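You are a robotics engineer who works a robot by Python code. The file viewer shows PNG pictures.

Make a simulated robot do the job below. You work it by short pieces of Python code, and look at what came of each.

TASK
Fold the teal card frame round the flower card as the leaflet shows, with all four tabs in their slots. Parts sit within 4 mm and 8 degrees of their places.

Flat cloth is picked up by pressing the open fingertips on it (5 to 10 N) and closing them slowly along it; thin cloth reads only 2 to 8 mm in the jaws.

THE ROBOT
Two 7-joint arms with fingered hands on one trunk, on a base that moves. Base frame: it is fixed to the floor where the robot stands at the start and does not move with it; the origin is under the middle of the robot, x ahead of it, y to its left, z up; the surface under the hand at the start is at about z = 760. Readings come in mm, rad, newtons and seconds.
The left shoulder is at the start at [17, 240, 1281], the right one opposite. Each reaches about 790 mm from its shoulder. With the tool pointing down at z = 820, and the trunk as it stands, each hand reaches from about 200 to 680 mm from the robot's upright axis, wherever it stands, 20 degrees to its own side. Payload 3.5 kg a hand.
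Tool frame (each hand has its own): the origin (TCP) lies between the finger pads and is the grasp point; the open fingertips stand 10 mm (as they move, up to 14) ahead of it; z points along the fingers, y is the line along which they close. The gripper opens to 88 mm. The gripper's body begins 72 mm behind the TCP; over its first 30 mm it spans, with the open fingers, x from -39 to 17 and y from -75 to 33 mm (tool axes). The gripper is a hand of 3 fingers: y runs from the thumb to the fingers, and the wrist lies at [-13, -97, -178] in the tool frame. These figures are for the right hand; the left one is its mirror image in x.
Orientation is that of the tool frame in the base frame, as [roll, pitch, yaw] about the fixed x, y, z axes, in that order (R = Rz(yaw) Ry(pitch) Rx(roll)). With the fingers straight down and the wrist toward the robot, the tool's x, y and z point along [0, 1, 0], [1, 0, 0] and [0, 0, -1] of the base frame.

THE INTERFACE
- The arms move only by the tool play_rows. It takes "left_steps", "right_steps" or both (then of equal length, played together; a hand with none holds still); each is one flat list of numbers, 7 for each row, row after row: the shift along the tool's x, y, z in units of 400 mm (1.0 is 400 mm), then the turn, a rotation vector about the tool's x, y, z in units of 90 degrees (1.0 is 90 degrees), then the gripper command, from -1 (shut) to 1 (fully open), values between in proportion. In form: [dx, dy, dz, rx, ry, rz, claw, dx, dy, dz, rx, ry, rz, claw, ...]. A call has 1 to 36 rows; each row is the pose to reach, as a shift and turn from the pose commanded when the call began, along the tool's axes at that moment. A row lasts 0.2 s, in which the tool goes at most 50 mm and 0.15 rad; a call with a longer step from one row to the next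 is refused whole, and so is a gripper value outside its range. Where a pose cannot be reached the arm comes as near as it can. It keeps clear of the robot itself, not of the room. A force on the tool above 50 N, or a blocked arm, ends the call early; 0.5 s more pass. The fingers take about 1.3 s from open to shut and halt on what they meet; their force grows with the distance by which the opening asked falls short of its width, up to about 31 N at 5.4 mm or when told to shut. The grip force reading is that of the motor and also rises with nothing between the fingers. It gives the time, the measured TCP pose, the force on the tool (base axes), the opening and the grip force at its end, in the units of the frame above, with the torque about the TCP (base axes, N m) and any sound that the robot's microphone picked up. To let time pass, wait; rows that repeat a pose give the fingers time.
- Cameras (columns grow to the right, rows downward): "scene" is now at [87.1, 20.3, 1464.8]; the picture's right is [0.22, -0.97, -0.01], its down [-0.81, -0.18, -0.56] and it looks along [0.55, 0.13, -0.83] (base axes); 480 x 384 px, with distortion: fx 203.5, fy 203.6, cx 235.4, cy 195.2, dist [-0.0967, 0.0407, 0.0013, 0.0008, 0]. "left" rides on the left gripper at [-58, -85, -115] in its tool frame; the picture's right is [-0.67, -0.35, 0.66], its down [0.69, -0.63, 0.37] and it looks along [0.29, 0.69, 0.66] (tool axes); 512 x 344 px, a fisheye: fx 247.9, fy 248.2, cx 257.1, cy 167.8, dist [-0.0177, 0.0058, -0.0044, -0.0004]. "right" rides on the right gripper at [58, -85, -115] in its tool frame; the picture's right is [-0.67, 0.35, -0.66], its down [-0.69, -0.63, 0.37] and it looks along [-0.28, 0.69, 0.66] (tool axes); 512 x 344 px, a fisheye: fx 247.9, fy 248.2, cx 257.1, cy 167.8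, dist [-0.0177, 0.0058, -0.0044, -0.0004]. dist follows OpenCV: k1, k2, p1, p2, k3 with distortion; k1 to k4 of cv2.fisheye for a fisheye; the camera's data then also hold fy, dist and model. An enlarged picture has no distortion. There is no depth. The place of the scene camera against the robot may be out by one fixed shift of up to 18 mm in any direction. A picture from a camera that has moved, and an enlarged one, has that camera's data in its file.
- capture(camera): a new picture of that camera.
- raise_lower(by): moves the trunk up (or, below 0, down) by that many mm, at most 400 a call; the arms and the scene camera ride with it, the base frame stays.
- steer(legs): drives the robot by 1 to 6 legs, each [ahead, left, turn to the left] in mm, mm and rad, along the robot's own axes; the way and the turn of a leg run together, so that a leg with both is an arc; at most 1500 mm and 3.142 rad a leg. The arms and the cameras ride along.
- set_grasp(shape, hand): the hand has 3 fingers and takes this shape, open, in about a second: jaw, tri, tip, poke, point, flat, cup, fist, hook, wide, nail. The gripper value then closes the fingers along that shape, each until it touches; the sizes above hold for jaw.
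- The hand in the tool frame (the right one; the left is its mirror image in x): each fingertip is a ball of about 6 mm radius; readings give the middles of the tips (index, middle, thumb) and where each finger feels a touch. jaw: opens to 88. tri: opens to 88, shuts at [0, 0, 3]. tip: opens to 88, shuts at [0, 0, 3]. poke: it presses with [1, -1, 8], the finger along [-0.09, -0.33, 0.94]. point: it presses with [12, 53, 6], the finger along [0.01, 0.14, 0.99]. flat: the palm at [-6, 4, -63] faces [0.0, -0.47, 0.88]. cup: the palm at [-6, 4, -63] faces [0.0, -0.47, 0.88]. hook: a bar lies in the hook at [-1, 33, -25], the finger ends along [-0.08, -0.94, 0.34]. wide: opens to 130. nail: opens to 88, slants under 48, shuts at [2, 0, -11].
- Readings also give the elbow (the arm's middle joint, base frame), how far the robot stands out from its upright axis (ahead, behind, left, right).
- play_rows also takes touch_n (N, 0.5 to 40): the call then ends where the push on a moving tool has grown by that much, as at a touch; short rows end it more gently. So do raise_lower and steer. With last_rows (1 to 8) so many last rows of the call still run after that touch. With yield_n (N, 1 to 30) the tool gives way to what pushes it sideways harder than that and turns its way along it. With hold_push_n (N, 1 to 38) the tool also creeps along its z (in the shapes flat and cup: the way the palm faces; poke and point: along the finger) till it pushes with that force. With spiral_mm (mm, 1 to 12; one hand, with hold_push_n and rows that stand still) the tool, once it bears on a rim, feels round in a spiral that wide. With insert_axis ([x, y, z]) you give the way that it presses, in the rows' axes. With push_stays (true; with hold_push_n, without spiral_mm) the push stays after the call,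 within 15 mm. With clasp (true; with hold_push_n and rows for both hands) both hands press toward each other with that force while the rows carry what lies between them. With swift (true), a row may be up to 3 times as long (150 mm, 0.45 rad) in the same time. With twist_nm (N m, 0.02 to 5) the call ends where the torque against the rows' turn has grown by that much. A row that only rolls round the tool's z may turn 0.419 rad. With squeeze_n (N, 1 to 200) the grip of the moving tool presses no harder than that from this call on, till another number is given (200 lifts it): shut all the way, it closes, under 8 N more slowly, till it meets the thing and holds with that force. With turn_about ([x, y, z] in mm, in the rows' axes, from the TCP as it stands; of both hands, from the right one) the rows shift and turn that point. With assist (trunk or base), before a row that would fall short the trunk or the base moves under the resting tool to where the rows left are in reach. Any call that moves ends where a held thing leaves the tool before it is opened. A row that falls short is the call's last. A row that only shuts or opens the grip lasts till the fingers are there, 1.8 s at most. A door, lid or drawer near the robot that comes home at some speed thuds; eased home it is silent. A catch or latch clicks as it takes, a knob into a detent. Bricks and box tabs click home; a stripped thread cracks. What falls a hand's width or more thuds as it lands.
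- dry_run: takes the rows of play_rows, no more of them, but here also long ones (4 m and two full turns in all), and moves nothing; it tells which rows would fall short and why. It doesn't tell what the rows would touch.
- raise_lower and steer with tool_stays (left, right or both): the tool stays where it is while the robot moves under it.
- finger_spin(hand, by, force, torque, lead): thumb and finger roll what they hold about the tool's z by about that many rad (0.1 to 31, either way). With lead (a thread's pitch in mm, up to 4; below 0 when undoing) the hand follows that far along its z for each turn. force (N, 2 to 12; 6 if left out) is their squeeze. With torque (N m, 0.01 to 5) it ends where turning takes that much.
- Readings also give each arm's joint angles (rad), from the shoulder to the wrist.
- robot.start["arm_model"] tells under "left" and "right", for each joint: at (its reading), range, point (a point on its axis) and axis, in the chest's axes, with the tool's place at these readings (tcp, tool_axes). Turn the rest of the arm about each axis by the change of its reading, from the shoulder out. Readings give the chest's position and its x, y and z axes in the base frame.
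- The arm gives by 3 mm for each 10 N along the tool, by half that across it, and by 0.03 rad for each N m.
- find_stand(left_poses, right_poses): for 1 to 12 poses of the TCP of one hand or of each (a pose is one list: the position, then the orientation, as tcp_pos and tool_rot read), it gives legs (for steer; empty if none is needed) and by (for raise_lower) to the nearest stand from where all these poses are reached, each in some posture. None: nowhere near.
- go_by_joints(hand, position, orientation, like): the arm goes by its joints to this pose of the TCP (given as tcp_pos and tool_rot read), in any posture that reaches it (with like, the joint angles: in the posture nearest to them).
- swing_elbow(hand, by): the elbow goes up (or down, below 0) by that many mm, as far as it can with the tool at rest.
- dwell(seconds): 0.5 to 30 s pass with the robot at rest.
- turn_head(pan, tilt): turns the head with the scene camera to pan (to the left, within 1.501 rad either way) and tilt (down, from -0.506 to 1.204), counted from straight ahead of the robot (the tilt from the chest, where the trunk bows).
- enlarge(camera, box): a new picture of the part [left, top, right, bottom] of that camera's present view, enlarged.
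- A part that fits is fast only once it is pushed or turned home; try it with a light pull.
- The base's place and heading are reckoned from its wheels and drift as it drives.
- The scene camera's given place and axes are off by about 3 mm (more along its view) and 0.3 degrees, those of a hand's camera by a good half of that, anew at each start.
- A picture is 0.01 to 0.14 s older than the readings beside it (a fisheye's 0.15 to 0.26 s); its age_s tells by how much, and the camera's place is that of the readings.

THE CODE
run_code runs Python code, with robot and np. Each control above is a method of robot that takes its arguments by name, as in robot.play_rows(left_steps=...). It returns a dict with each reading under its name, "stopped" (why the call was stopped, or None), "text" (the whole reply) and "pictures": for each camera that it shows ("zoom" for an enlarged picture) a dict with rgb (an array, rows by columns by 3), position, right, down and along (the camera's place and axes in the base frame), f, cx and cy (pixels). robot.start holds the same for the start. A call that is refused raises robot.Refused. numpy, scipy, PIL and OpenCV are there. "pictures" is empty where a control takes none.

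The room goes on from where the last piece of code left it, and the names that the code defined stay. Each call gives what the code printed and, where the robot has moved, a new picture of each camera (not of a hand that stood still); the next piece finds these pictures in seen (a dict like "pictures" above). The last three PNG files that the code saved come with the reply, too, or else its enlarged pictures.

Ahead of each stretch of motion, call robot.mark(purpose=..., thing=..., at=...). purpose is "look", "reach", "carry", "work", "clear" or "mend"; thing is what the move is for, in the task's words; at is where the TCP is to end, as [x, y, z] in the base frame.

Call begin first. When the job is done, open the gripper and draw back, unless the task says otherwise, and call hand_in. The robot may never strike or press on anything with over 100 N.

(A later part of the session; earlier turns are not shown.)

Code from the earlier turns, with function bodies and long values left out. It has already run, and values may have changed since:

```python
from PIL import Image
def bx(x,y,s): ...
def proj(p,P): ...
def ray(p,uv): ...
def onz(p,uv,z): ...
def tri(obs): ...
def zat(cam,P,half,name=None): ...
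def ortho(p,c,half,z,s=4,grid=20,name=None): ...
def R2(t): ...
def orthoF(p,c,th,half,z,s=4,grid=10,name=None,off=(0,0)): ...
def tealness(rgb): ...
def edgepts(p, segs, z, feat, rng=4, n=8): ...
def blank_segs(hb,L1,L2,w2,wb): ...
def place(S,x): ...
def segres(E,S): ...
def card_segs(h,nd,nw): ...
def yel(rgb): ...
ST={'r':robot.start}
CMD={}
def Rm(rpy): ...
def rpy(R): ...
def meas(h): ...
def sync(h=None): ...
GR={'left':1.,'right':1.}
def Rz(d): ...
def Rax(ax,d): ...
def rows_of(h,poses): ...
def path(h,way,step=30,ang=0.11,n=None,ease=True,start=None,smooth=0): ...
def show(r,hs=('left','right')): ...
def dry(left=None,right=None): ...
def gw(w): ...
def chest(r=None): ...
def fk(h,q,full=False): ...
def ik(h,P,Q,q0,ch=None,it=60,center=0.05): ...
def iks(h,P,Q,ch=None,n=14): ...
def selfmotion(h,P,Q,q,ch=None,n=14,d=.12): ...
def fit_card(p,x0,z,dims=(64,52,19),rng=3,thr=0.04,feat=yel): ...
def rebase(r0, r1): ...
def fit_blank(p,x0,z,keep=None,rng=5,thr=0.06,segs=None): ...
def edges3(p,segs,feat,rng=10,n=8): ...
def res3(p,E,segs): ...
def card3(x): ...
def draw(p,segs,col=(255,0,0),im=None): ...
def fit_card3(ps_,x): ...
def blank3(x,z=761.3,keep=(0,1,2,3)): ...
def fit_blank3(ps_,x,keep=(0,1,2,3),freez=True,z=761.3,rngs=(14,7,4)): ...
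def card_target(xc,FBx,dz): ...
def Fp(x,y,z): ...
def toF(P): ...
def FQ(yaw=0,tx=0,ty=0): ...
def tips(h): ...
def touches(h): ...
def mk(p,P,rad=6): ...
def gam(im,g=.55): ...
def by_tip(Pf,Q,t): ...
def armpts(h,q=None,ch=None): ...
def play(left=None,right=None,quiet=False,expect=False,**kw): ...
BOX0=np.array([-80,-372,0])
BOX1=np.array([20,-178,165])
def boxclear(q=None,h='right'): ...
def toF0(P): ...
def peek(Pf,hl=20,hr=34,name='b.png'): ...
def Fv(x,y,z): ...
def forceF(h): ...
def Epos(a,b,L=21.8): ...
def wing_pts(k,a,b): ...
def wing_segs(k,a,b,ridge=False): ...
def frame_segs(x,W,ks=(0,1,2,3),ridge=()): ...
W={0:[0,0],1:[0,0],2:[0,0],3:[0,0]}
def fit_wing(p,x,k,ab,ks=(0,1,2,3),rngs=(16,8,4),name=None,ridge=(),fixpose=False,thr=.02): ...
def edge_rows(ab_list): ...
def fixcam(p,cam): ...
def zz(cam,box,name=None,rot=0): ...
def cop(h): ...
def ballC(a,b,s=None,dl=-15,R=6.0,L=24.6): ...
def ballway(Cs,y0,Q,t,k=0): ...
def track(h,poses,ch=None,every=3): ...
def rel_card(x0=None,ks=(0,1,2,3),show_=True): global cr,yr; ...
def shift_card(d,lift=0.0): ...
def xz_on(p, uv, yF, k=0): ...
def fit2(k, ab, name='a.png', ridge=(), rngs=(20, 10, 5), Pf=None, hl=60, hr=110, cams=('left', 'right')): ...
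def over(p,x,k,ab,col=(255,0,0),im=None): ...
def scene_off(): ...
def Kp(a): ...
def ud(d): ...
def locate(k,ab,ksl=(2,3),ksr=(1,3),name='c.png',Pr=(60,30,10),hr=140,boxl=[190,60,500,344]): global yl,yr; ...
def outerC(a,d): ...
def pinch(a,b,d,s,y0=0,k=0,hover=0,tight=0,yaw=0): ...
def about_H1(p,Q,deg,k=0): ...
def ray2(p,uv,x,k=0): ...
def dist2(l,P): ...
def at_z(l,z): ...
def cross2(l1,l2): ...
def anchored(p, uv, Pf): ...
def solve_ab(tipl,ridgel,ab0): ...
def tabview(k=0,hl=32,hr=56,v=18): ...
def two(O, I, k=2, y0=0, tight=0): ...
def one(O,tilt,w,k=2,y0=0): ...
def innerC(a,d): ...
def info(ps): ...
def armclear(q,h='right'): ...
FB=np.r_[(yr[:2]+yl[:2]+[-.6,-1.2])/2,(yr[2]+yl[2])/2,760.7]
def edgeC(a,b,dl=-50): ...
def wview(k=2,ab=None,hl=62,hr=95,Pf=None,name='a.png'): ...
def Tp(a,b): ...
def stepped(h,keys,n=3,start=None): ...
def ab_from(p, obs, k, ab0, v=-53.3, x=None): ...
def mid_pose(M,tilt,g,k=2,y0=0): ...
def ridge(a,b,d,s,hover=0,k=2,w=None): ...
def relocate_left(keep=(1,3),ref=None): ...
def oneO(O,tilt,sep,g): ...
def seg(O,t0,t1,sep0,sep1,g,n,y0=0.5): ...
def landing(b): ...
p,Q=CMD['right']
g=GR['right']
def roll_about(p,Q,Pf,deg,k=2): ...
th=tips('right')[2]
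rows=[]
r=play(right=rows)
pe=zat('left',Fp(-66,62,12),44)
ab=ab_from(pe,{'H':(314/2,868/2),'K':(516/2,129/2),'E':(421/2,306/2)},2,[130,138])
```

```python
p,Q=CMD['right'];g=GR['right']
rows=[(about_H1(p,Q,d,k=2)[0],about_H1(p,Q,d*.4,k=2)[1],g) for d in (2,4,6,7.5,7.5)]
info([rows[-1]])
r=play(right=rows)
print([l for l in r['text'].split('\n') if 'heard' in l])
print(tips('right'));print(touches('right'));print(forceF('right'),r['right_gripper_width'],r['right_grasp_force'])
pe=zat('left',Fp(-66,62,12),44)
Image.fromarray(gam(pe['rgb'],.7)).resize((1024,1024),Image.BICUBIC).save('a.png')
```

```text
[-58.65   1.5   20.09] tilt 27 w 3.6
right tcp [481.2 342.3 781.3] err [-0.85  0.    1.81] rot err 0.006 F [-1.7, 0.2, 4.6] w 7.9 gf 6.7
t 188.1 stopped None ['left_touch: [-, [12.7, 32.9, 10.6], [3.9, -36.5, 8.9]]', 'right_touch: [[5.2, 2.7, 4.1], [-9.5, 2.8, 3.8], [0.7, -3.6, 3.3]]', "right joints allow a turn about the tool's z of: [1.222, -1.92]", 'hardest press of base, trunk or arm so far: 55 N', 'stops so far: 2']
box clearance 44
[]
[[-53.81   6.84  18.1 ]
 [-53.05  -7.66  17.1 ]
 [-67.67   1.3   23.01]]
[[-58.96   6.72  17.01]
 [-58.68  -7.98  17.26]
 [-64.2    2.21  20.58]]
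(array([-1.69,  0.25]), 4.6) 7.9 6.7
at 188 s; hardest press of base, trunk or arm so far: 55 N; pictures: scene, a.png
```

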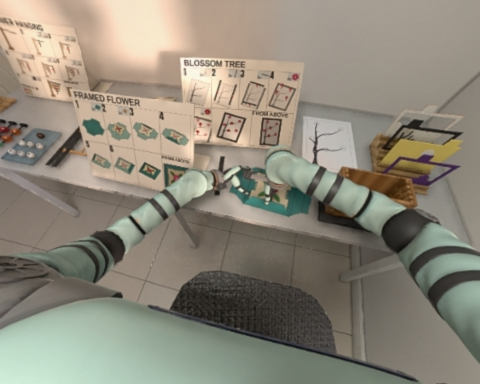

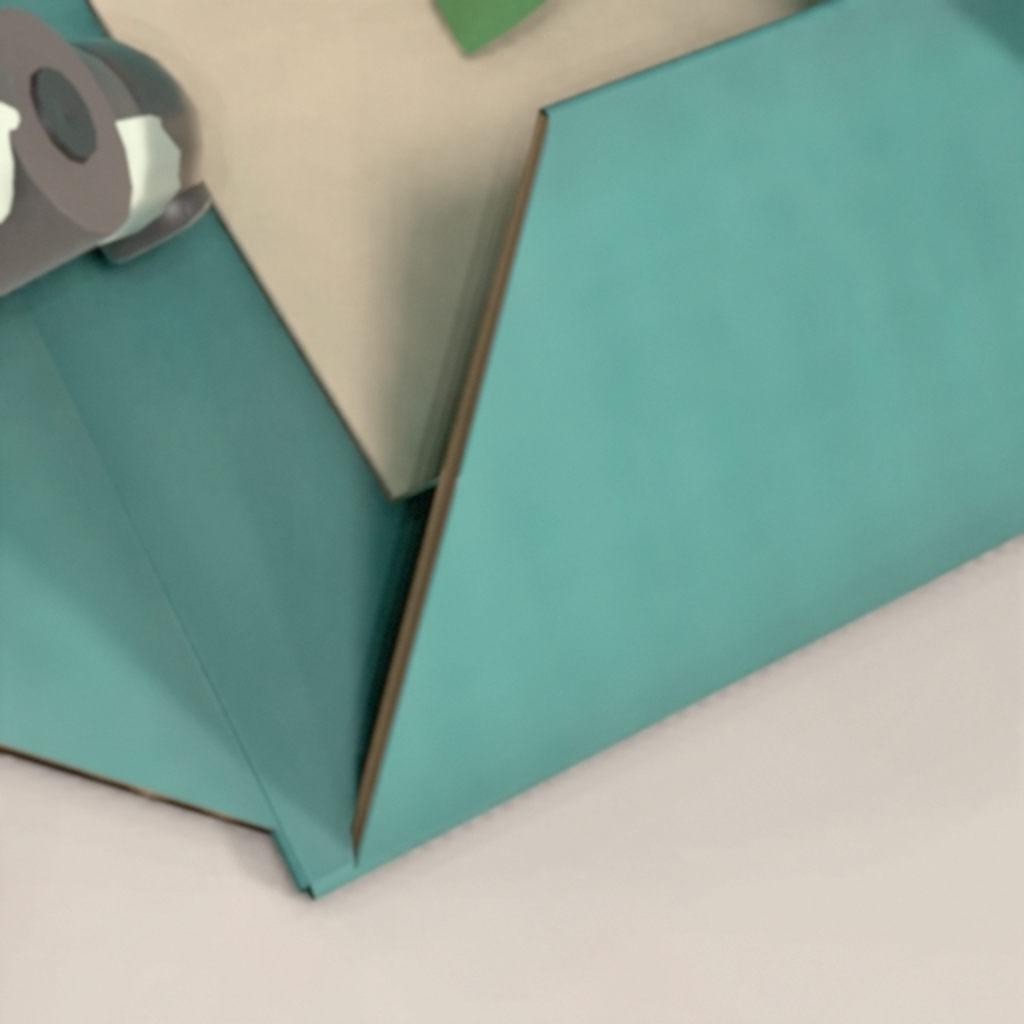

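```python
p,Q=CMD['right'];g=GR['right']
rows=[(about_H1(p,Q,d,k=2)[0],Q,g) for d in (-.6,-1.2,-1.2,-1.2)]
r=play(right=rows,squeeze_n=4)
def rep(h='right'):
    r=ST['r'];print([l for l in r['text'].split('\n') if 'heard' in l]);print(tips(h));print(touches(h));print(forceF(h),r[h+'_gripper_width'],r[h+'_grasp_force'])
def endview(name='a.png'):
    global pe
    pe=zat('left',Fp(-66,62,12),44);Image.fromarray(gam(pe['rgb'],.7)).resize((1024,1024),Image.BICUBIC).save(name)
rep();endview()
```

```text
right tcp [481.4 342.2 781.5] err [-0.23 -0.09  1.57] rot err 0.006 F [-1.4, -0.5, 3.9] w 6.5 gf 3.9
t 189.4 stopped None ['left_touch: [-, [13.3, 33.3, 9.0], [4.5, -36.9, 9.3]]', 'right_touch: [-, -, [0.3, -4.1, 4.0]]', "right joints allow a turn about the tool's z of: [1.222, -1.92]", 'hardest press of base, trunk or arm so far: 55 N', 'stops so far: 2']
box clearance 44
[]
[[-53.63   7.23  16.51]
 [-54.42  -7.67  15.97]
 [-67.48   1.19  23.21]]
[[-64.77   1.7   20.38]]
(array([-1.41, -0.46]), 3.9) 6.5 3.9
at 189 s; hardest press of base, trunk or arm so far: 55 N; pictures: scene, a.png
```

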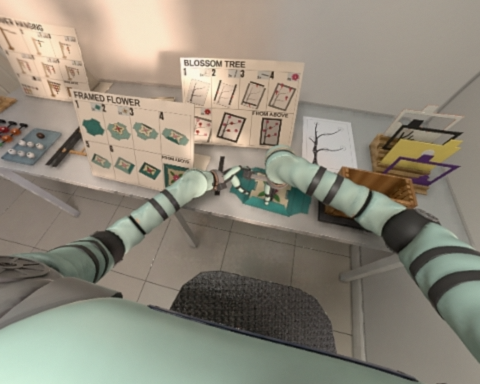

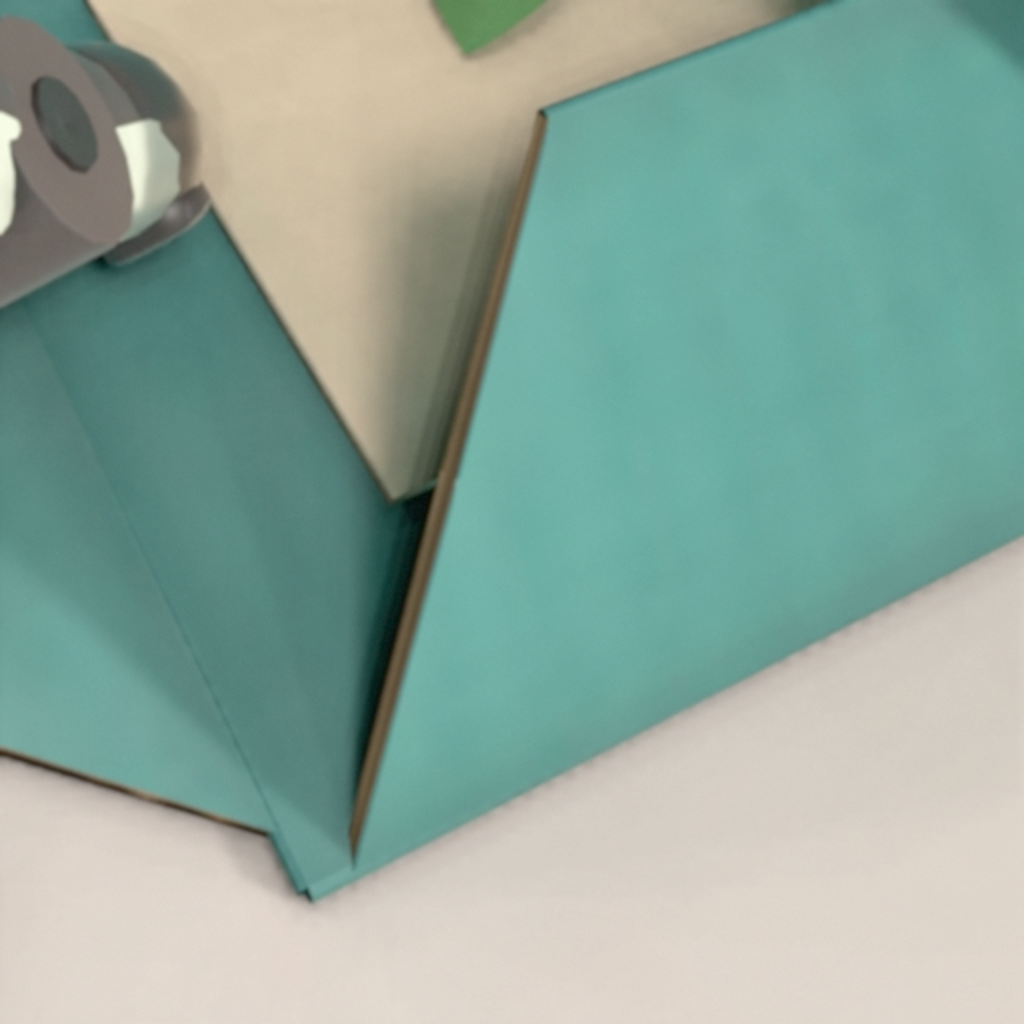

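```python
p,Q=CMD['right'];g=GR['right']
robot.mark(purpose='mend',thing='near tab of the teal card frame',at=list(p+Q[:,1]*2.5))
rows=[(p+Q[:,1]*d,Q,g) for d in (.7,1.4,2.1,2.5,2.5)]
r=play(right=rows,squeeze_n=3,touch_n=3,expect=True)
rep();endview()
```

```text
right tcp [483.1 341.4 781.7] err [ 1.04 -0.9   1.98] rot err 0.007 F [-2.3, -0.5, 1.8] w 8.0 gf 2.3
t 190.8 stopped stopped in row 5 (right hand): the held thing left the tool; the commanded pose is now the measured one ['left_touch: [-, [12.2, 33.2, 10.4], [3.9, -37.5, 9.4]]', 'right_touch: [-, -, [-0.1, -5.0, 3.6]]', "right joints allow a turn about the tool's z of: [1.222, -1.92]", 'hardest press of base, trunk or arm so far: 55 N', 'stops so far: 2', 'stopped in row 5 (right hand): the held thing left the tool; the commanded pose is now the measured one']
box clearance 44
Traceback (most recent call last):
  File "code124", line 4, in <module>
    r=play(right=rows,squeeze_n=3,touch_n=3,expect=True)
  File "code34", line 10, in play
    if r['stopped'] and not (expect and 'as much as was asked' in r['stopped']): raise RuntimeError('STOP: '+r['stopped'])
                                                                                 ^^^^^^^^^^^^^^^^^^^^^^^^^^^^^^^^^^^^^^^^^
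RuntimeError: STOP: stopped in row 5 (right hand): the held thing left the tool; the commanded pose is now the measured one
at 191 s; hardest press of base, trunk or arm so far: 55 N; pictures: scene
```

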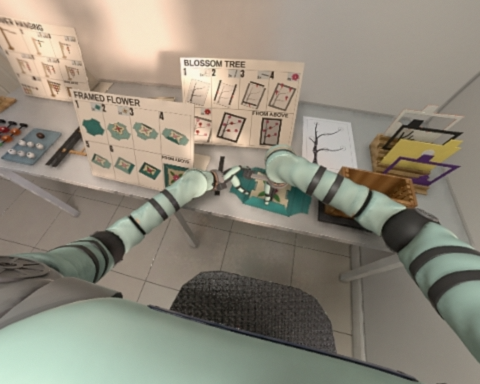

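```python
rep();endview();info([(*CMD['right'],GR['right'])])
```

```text
[]
[[-51.94   6.37  16.71]
 [-51.14  -8.63  15.37]
 [-67.23   0.65  24.35]]
[[-63.71   0.45  21.34]]
(array([-2.31, -0.43]), 1.8) 8.0 2.3
    [-57.62   0.57  22.3 ] tilt 27 w 3.6
at 191 s; hardest press of base, trunk or arm so far: 55 N; pictures: a.png
```

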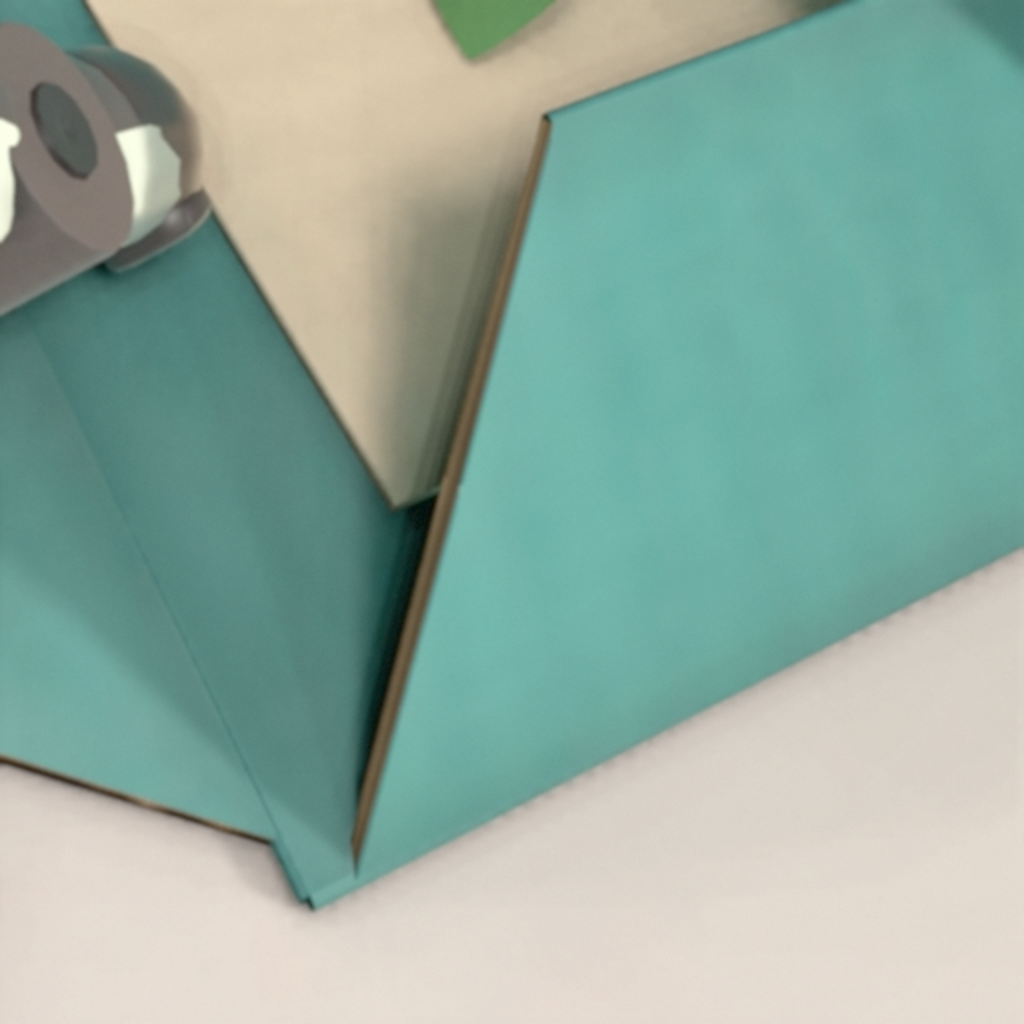

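```python
p,Q=CMD['right'];g=GR['right']
rows=[(p+Q[:,1]*d,Q,g) for d in (.5,1.0,1.0,1.0)]
try: r=play(right=rows,squeeze_n=1.7)
except RuntimeError as e: print(e)
rep();endview()
```

```text
right tcp [484.  342.4 780.1] err [ 0.01  0.97 -1.15] rot err 0.000 F [-2.5, 1.1, 1.2] w 9.9 gf 1.8
t 192.0 stopped None ['left_touch: [-, [12.9, 34.2, 10.9], [4.5, -36.3, 9.4]]', 'right_touch: [-, -, [0.5, -6.1, 2.0]]', "right joints allow a turn about the tool's z of: [1.222, -1.92]", 'hardest press of base, trunk or arm so far: 55 N', 'stops so far: 2']
box clearance 43
[]
[[-50.3    7.44  13.86]
 [-50.21  -7.66  13.77]
 [-67.69   2.03  24.01]]
[[-63.04   2.03  21.66]]
(array([-2.47,  1.17]), 1.2) 9.9 1.8
at 192 s; hardest press of base, trunk or arm so far: 55 N; pictures: scene, a.png
```

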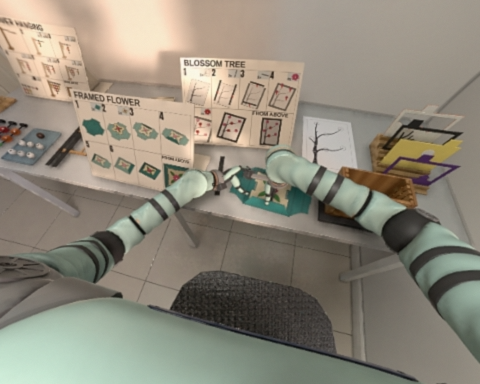

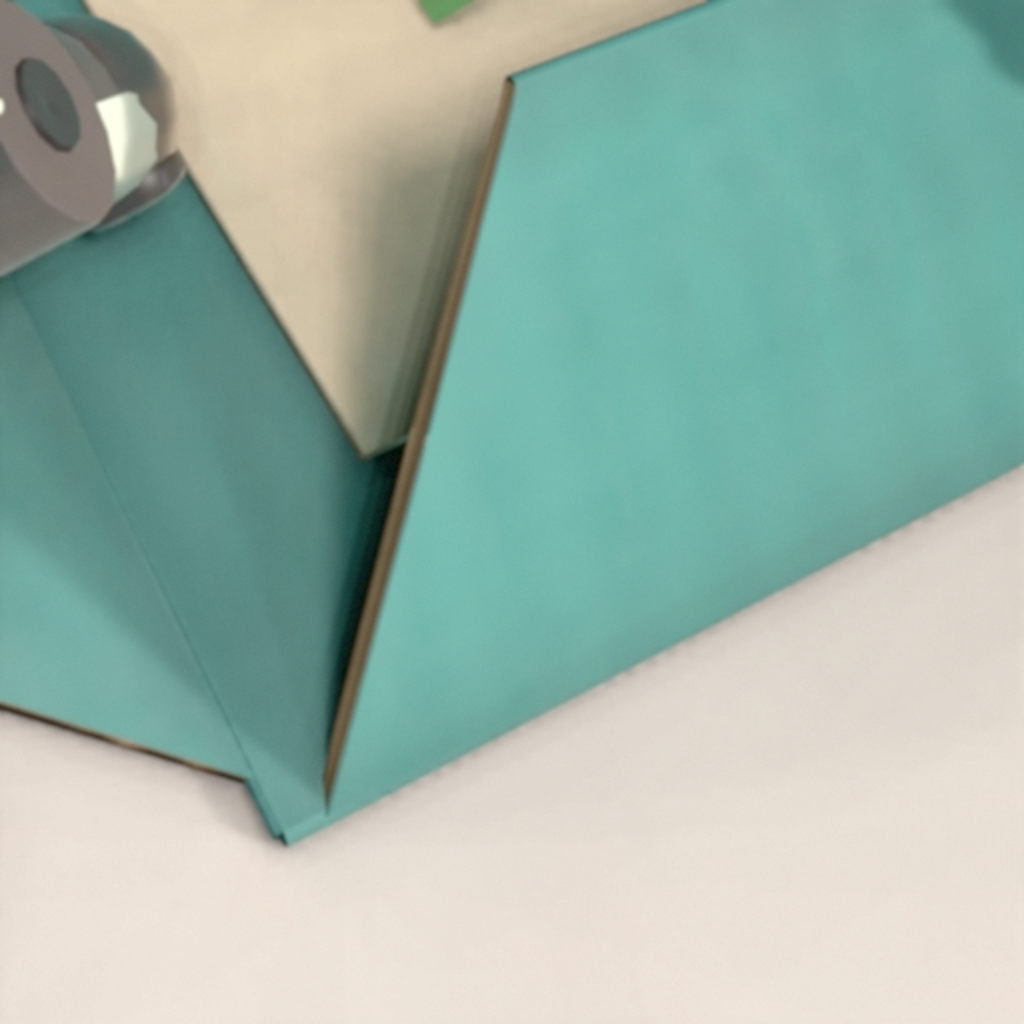

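```python
ab=ab_from(pe,{'H':(328/2,808/2),'K':(509/2,80/2)},2,[133,145])
x=np.r_[FB[:3],760.4]
def P3(a,b,name,v=-53.3,k=2):
    f,H1,H2,E,T=wing_pts(k,a,b);q={'H':f(H1,np.sign(v)*77.5),'K':f(H2,v),'E':f(E,v)}[name]
    return Rz(np.degrees(x[2]))@q+np.r_[x[:2],x[3]]
h=proj(pe,P3(135,135,'H'))[0];sh=np.array([328,808])/2-h
for a,b in [(132.2,135),(135,135),(132.3,140),(132.7,144),(133.5,148),(134.5,152)]:
    K,E=[(proj(pe,P3(a,b,n))[0]+sh)*2 for n in 'KE'];H=np.array([328,808.])
    t=(K-H)/np.linalg.norm(K-H);print(a,b,K,E,'left of edge by',-np.cross(t,E-H),Tp(a,b))
```

```text
H1 134.1 H2 -1626.8 shift [  0.58 -19.87] res [-0.63  2.12  0.63 -2.11]
132.2 135 [523.77  75.48] [429.55 244.08] left of edge by 47.49073088976391 [55.83  1.41]
135 135 [506.21  70.02] [424.12 251.  ] left of edge by 37.32177194542611 [55.82  0.23]
132.3 140 [523.13  75.26] [446.26 269.35] left of edge by 24.338330230067754 [57.97  1.37]
132.7 144 [520.58  74.4 ] [459.69 289.58] left of edge by 4.257979777990201 [59.68  1.35]
133.5 148 [515.52  72.76] [472.95 309.69] left of edge by -17.30666435876833 [61.36  1.35]
134.5 152 [509.29  70.89] [486.4  328.99] left of edge by -39.41228150393647 [63.02  1.46]
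at 192 s; hardest press of base, trunk or arm so far: 55 N; pictures: none, as the robot has not moved
```

```python
p,Q=CMD['right'];g=GR['right']
rows=[(p+np.array([0,0,d]),Q,g) for d in (.2,.4,.4,.4)]
try: r=play(right=rows,squeeze_n=1.0)
except RuntimeError as e: print(e)
rep();endview()
```

```text
right tcp [484.2 342.7 780.6] err [ 0.21  1.27 -1.05] rot err 0.002 F [-1.2, -0.2, 0.5] w 9.6 gf 1.1
t 193.8 stopped None ['left_touch: [-, [13.4, 34.3, 10.2], [4.0, -36.9, 9.4]]', 'right_touch: [-, -, [0.4, -6.0, 3.4]]', "right joints allow a turn about the tool's z of: [1.222, -1.92]", 'hardest press of base, trunk or arm so far: 55 N', 'stops so far: 2']
box clearance 43
[]
[[-48.89   7.73  13.85]
 [-49.99  -7.37  14.29]
 [-66.54   2.52  25.26]]
[[-63.38   2.21  20.87]]
(array([-1.21, -0.17]), 0.5) 9.6 1.1
at 194 s; hardest press of base, trunk or arm so far: 55 N; pictures: scene, a.png
```

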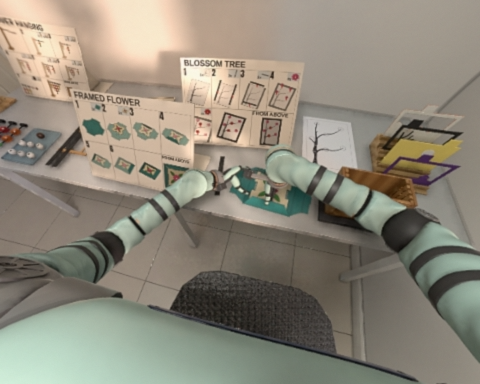

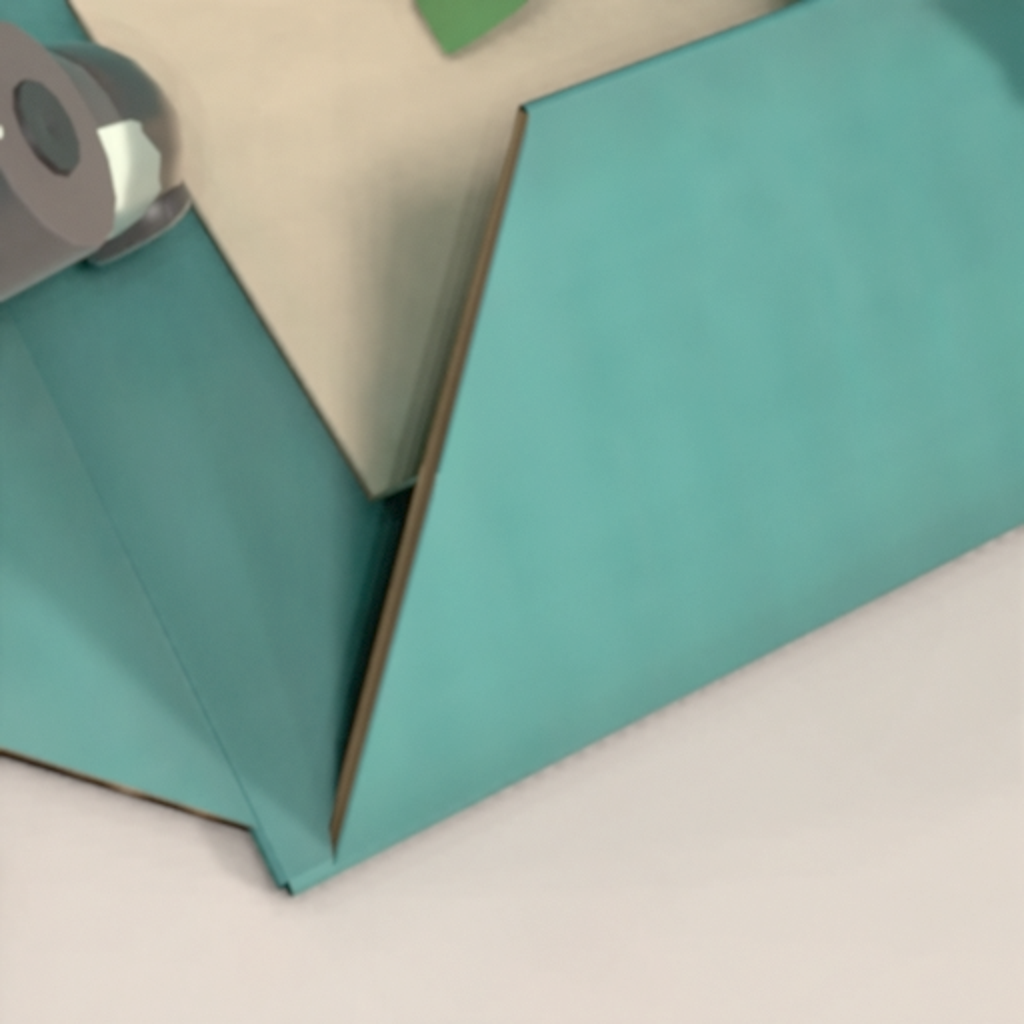

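```python
p,Q=CMD['right'];g=gw(7.2)
n=Fv(-.72,0,.69)
rows=[(p+n*d,Q,g) for d in (.35,.7,1.0,1.0)]
try: r=play(right=rows,squeeze_n=2.0)
except RuntimeError as e: print(e)
rep();endview()
```

```text
right tcp [484.6 341.2 781.6] err [ 1.33 -0.21 -0.74] rot err 0.002 F [-0.5, -0.2, 0.9] w 9.0 gf 0.1
t 195.1 stopped None ['left_touch: [-, [13.0, 34.0, 10.1], [4.0, -37.3, 9.1]]', 'right_touch: [-, -, [0.6, -4.6, 3.8]]', "right joints allow a turn about the tool's z of: [1.222, -1.92]", 'hardest press of base, trunk or arm so far: 55 N', 'stops so far: 2']
box clearance 44
[]
[[-48.53   6.22  14.85]
 [-49.64  -8.88  15.29]
 [-65.91   0.81  25.68]]
[[-61.95   0.9   20.88]]
(array([-0.51, -0.19]), 0.9) 9.0 0.1
at 195 s; hardest press of base, trunk or arm so far: 55 N; pictures: scene, a.png
```

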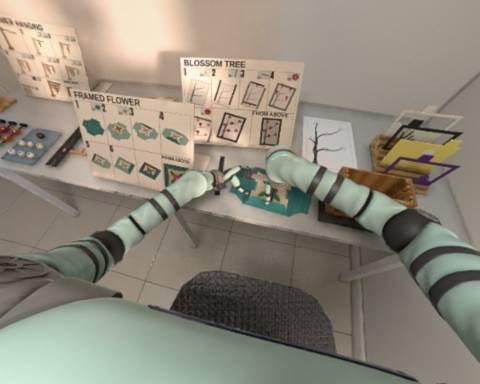

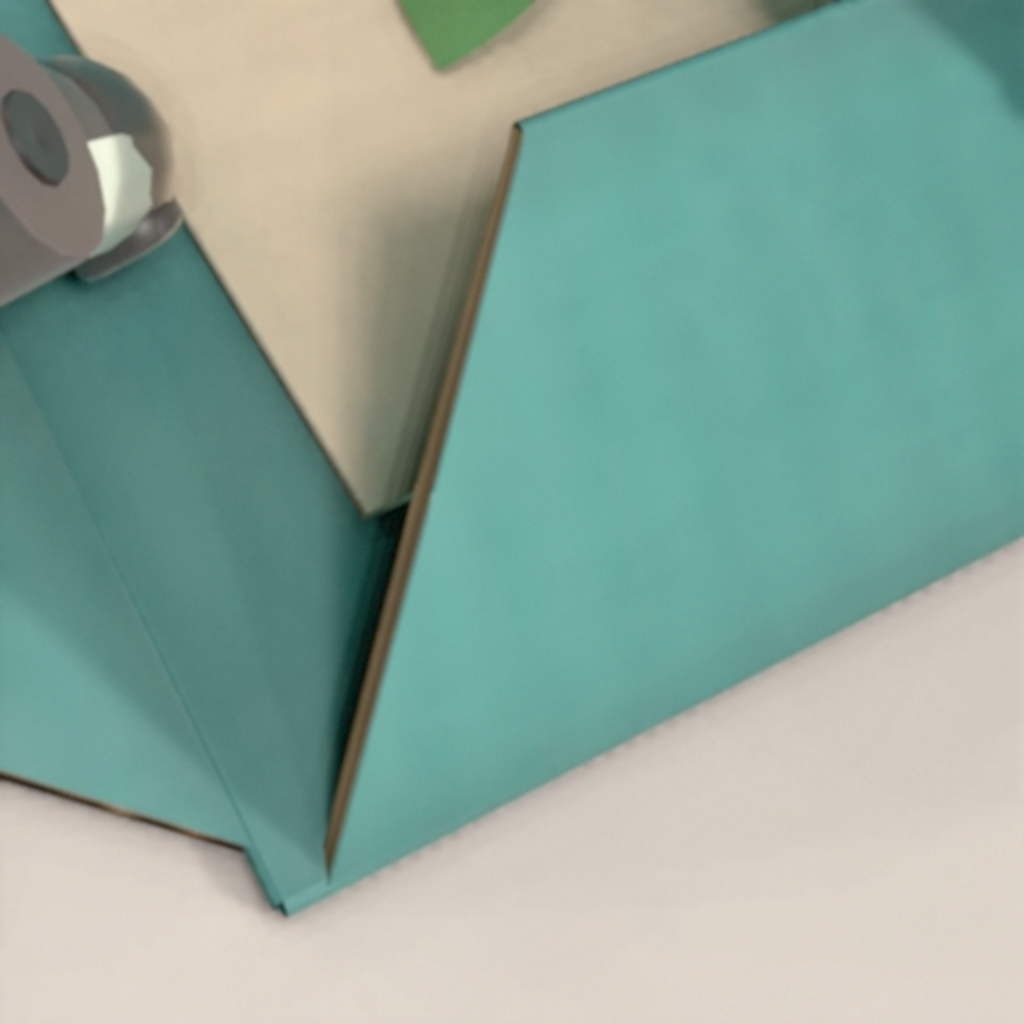

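```python
p,Q=CMD['right'];g=GR['right']
n=Fv(-.6,0,.8)
rows=[(p+n*d,Q,g) for d in (.45,.9,1.3,1.3)]
try: r=play(right=rows)
except RuntimeError as e: print(e)
rep();endview()
```

```text
right tcp [484.4 341.4 783.1] err [ 1.91  0.02 -0.28] rot err 0.002 F [-0.5, -0.7, 0.3] w 7.3 gf 0.0
t 196.4 stopped None ['left_touch: [-, [13.0, 33.8, 10.1], [4.0, -36.9, 9.1]]', 'right_touch: [[5.5, 5.5, 7.0], -, [-0.1, -6.4, 4.6]]', "right joints allow a turn about the tool's z of: [1.222, -1.92]", 'hardest press of base, trunk or arm so far: 55 N', 'stops so far: 2']
box clearance 44
[]
[[-48.37   5.52  15.28]
 [-48.63  -7.97  16.96]
 [-67.36   0.61  26.47]]
[[-54.59   6.    14.94]
 [-64.11   0.4   22.48]]
(array([-0.52, -0.69]), 0.3) 7.3 0.0
at 196 s; hardest press of base, trunk or arm so far: 55 N; pictures: scene, a.png
```

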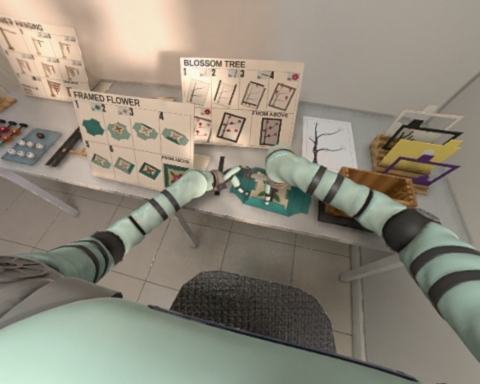

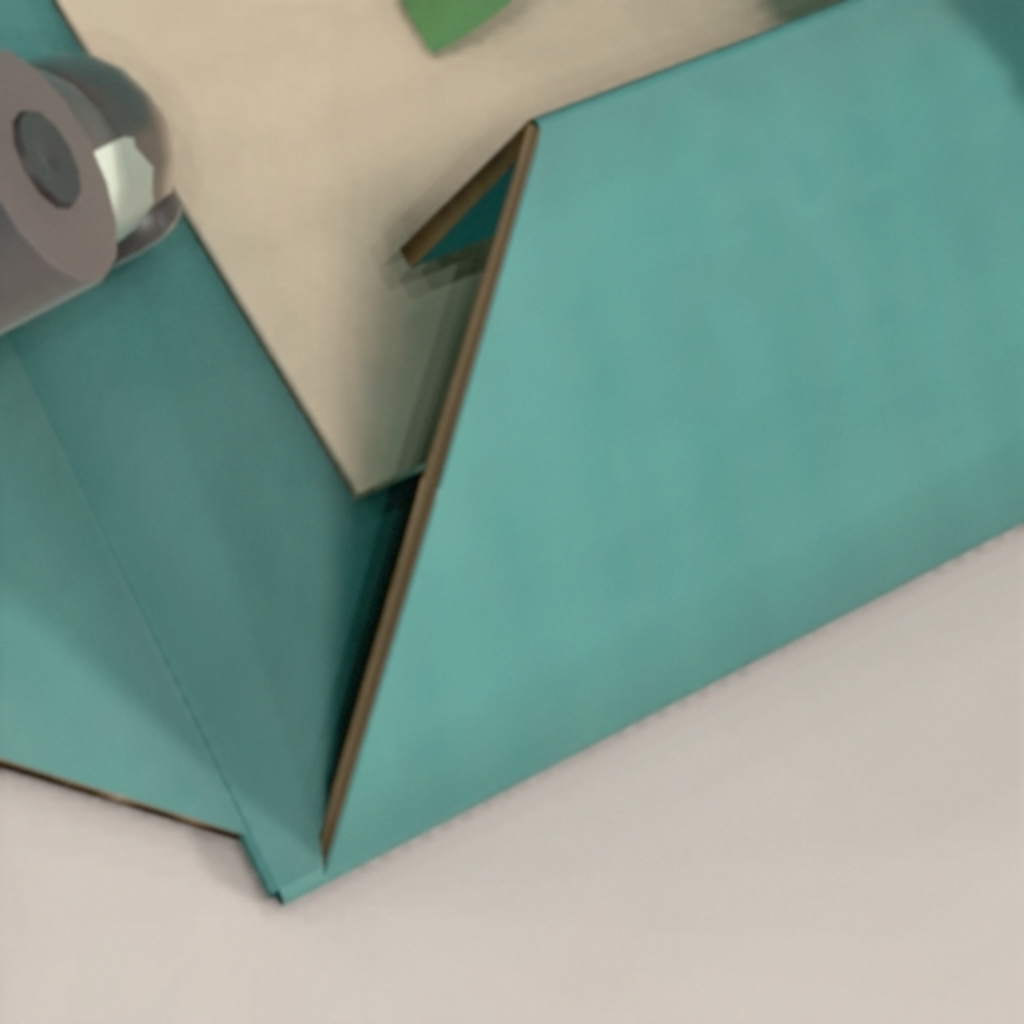

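```python
ab=ab_from(pe,{'H':(325/2,864/2),'K':(532/2,124/2),'E':(407/2,257/2)},2,[130,130])
print(Kp(ab[0]),Tp(*ab),landing(ab[1]));info([(*CMD['right'],GR['right']),(*meas('right'),GR['right'])])
```

```text
H1 131.2 H2 127.7 shift [2.04 2.7 ] res [-0.5   0.97 -0.23 -0.56  0.72 -0.41]
[57.47 26.38] [52.72  2.24] 52.67360985018584
    [-58.23   0.57  23.98] tilt 27 w 7.2
    [-56.32   0.54  23.7 ] tilt 27 w 7.2
at 196 s; hardest press of base, trunk or arm so far: 55 N; pictures: none, as the robot has not moved
```

```python
p,Q=CMD['right'];g=GR['right']
robot.mark(purpose='work',thing='near tab of the teal card frame',at=list(p+[0,0,-5]))
rows=[(p+Fv(0,0,-d),Q,g) for d in (.9,1.8,2.7,3.0)]
try: r=play(right=rows,squeeze_n=3.0)
except RuntimeError as e: print(e)
rep();endview()
```

```text
right tcp [482.8 342.5 781.5] err [0.31 1.12 1.12] rot err 0.000 F [0.1, -0.4, 4.1] w 5.9 gf 0.1
t 197.7 stopped None ['left_touch: [-, [12.8, 34.0, 10.1], [4.0, -36.9, 9.1]]', 'right_touch: [[5.1, 5.7, 7.5], [-11.2, 6.0, 8.3], [0.3, -6.3, 4.5]]', "right joints allow a turn about the tool's z of: [1.222, -1.92]", 'hardest press of base, trunk or arm so far: 55 N', 'stops so far: 2']
box clearance 43
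[]
[[-51.01   7.18  14.45]
 [-50.74  -7.02  13.82]
 [-68.93   1.76  24.87]]
[[-56.2    6.76  12.82]
 [-56.25  -9.54  12.02]
 [-65.54   1.96  20.92]]
(array([ 0.09, -0.4 ]), 4.1) 5.9 0.1
at 198 s; hardest press of base, trunk or arm so far: 55 N; pictures: scene, a.png
```

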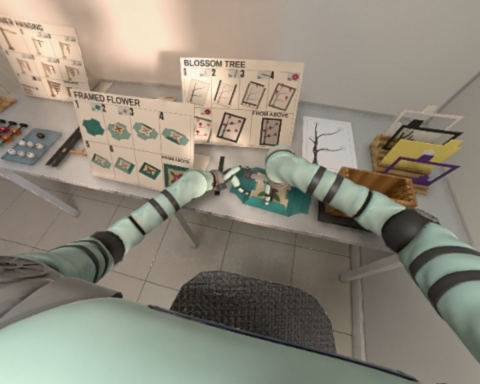

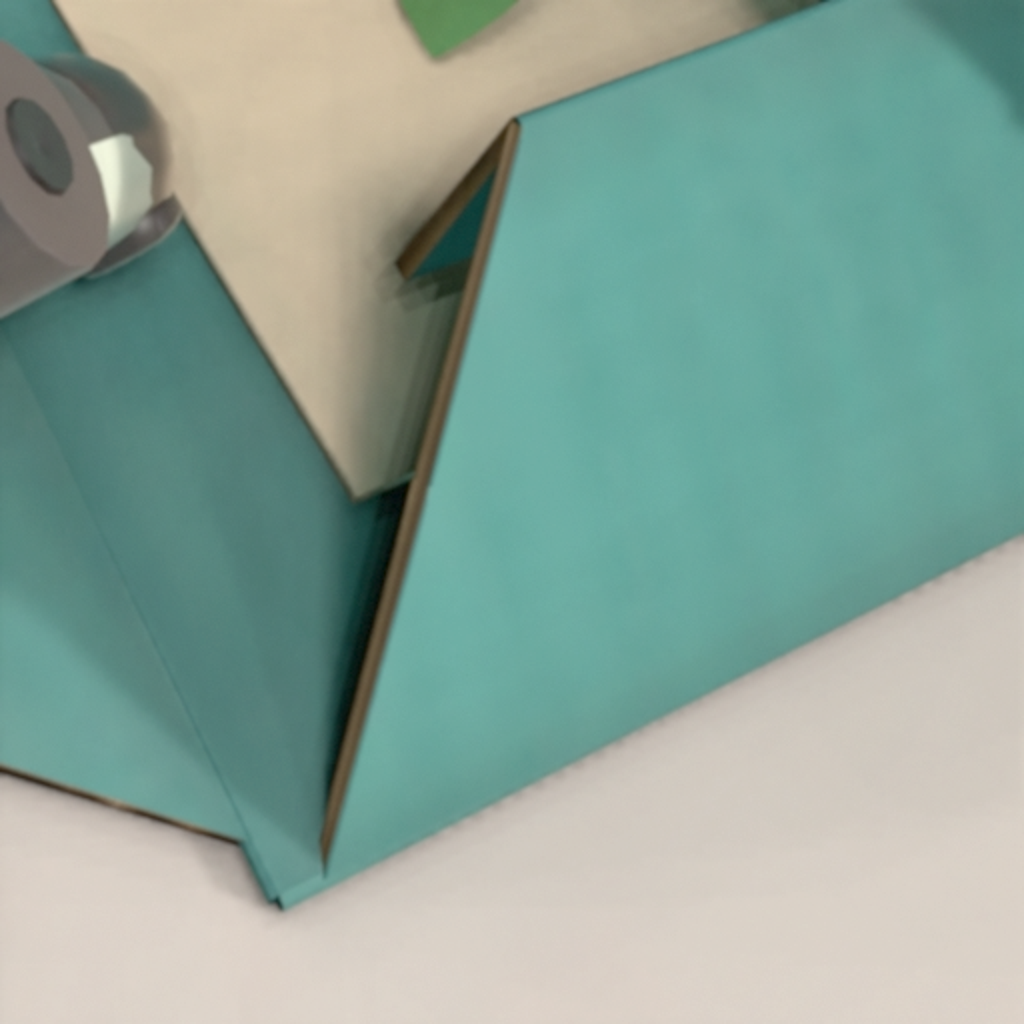

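```python
ab=ab_from(pe,{'H':(324/2,868/2),'K':(514/2,121/2),'E':(402/2,271/2)},2,[130,130])
print(Kp(ab[0]),Tp(*ab),landing(ab[1]));info([(*CMD['right'],GR['right']),(*meas('right'),GR['right'])])
```

```text
H1 134.0 H2 128.1 shift [-0.56  1.64] res [-0.23  0.43 -0.28 -0.12  0.51 -0.3 ]
[56.26 25.27] [52.88  0.9 ] 52.88075956895422
    [-58.23   0.57  20.98] tilt 27 w 7.2
    [-57.89   1.68  22.1 ] tilt 27 w 7.2
at 198 s; hardest press of base, trunk or arm so far: 55 N; pictures: none, as the robot has not moved
```

```python
p,Q=CMD['right'];g=gw(4.0)
rows=[(p+Fv(-1.3,0,-.3)*d,Q,g) for d in (.6,1,1,1)]
try: r=play(right=rows,squeeze_n=6.0)
except RuntimeError as e: print(e)
rep();endview()
```

```text
right tcp [483.  341.3 780.1] err [ 1.81 -0.05  0.02] rot err 0.000 F [1.3, 0.2, 2.5] w 3.3 gf 0.1
t 199.0 stopped None ['left_touch: [-, [14.0, 33.9, 10.5], [4.1, -37.0, 9.8]]', 'right_touch: [[5.1, 4.0, 5.5], [-8.8, 4.2, 5.2], [0.6, -3.7, 4.1]]', "right joints allow a turn about the tool's z of: [1.222, -1.92]", 'heard: click', 'hardest press of base, trunk or arm so far: 55 N', 'stops so far: 2']
box clearance 43
['heard: click']
[[-52.14   5.27  12.93]
 [-52.67  -8.23  14.04]
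 [-67.34   0.05  21.41]]
[[-56.65   5.56  13.97]
 [-56.3   -8.34  14.19]
 [-62.88   1.06  18.71]]
(array([1.31, 0.16]), 2.5) 3.3 0.1
at 199 s; hardest press of base, trunk or arm so far: 55 N; pictures: scene, a.png
```

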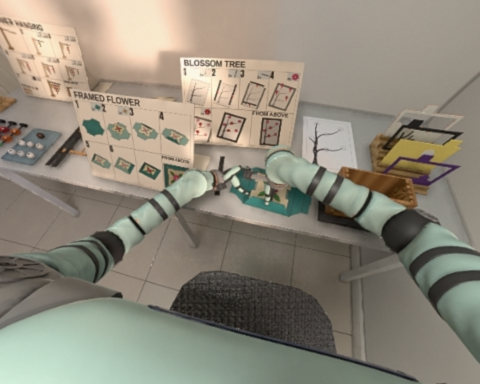

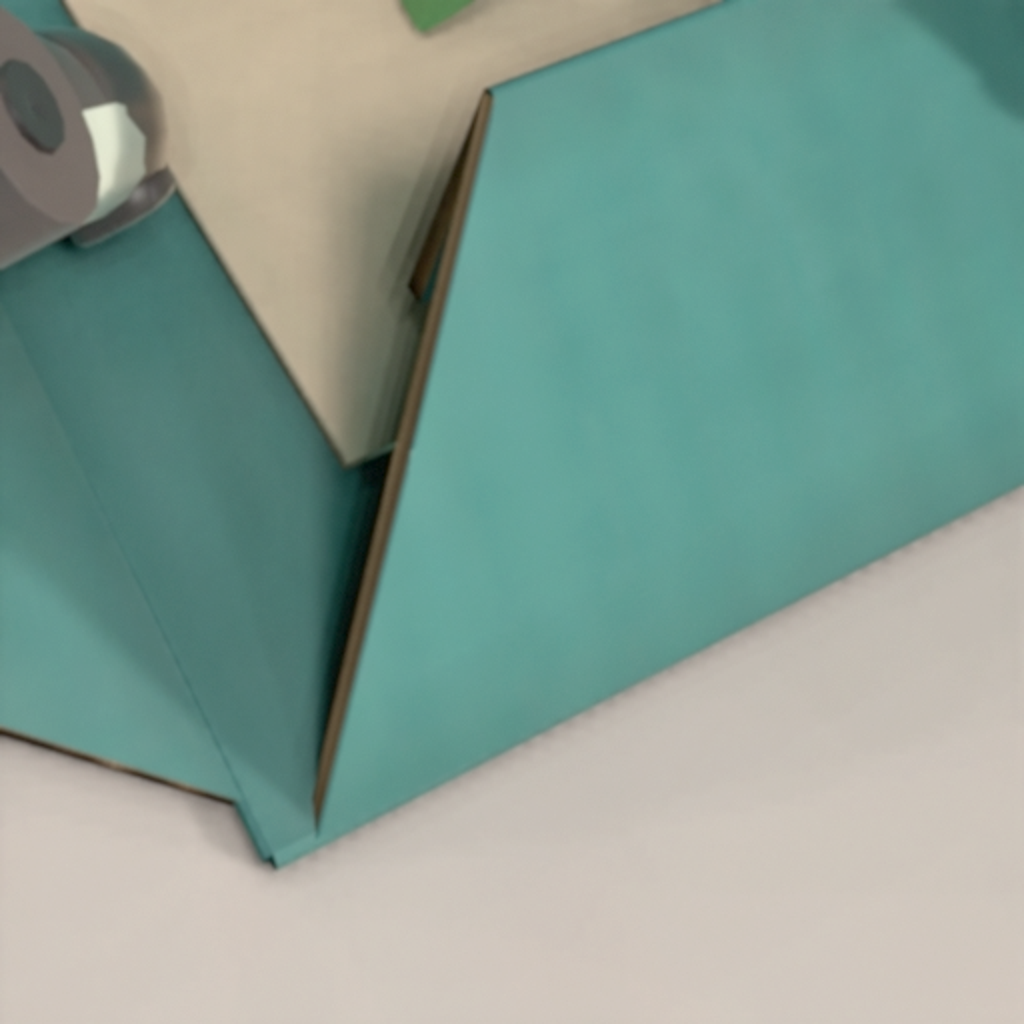

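```python
W[2]=[135,135]
print(BOX0,BOX1)
for h in ['left','right']:
    print([np.round(j['range'],2).tolist() for j in robot.start['arm_model'][h]['joints']] if 'joints' in robot.start['arm_model'][h] else robot.start['arm_model'][h].keys())
s=zat('scene',Fp(0,20,0),110,'a.png')
Image.fromarray(s['rgb']).resize((1200,960),Image.BICUBIC).save('a.png')
```

```text
[ -80 -372    0] [  20 -178  165]
dict_keys(['at', 'range', 'point', 'axis', 'slides', 'tcp', 'tool_axes'])
dict_keys(['at', 'range', 'point', 'axis', 'slides', 'tcp', 'tool_axes'])
at 199 s; hardest press of base, trunk or arm so far: 55 N; pictures: a.png
```

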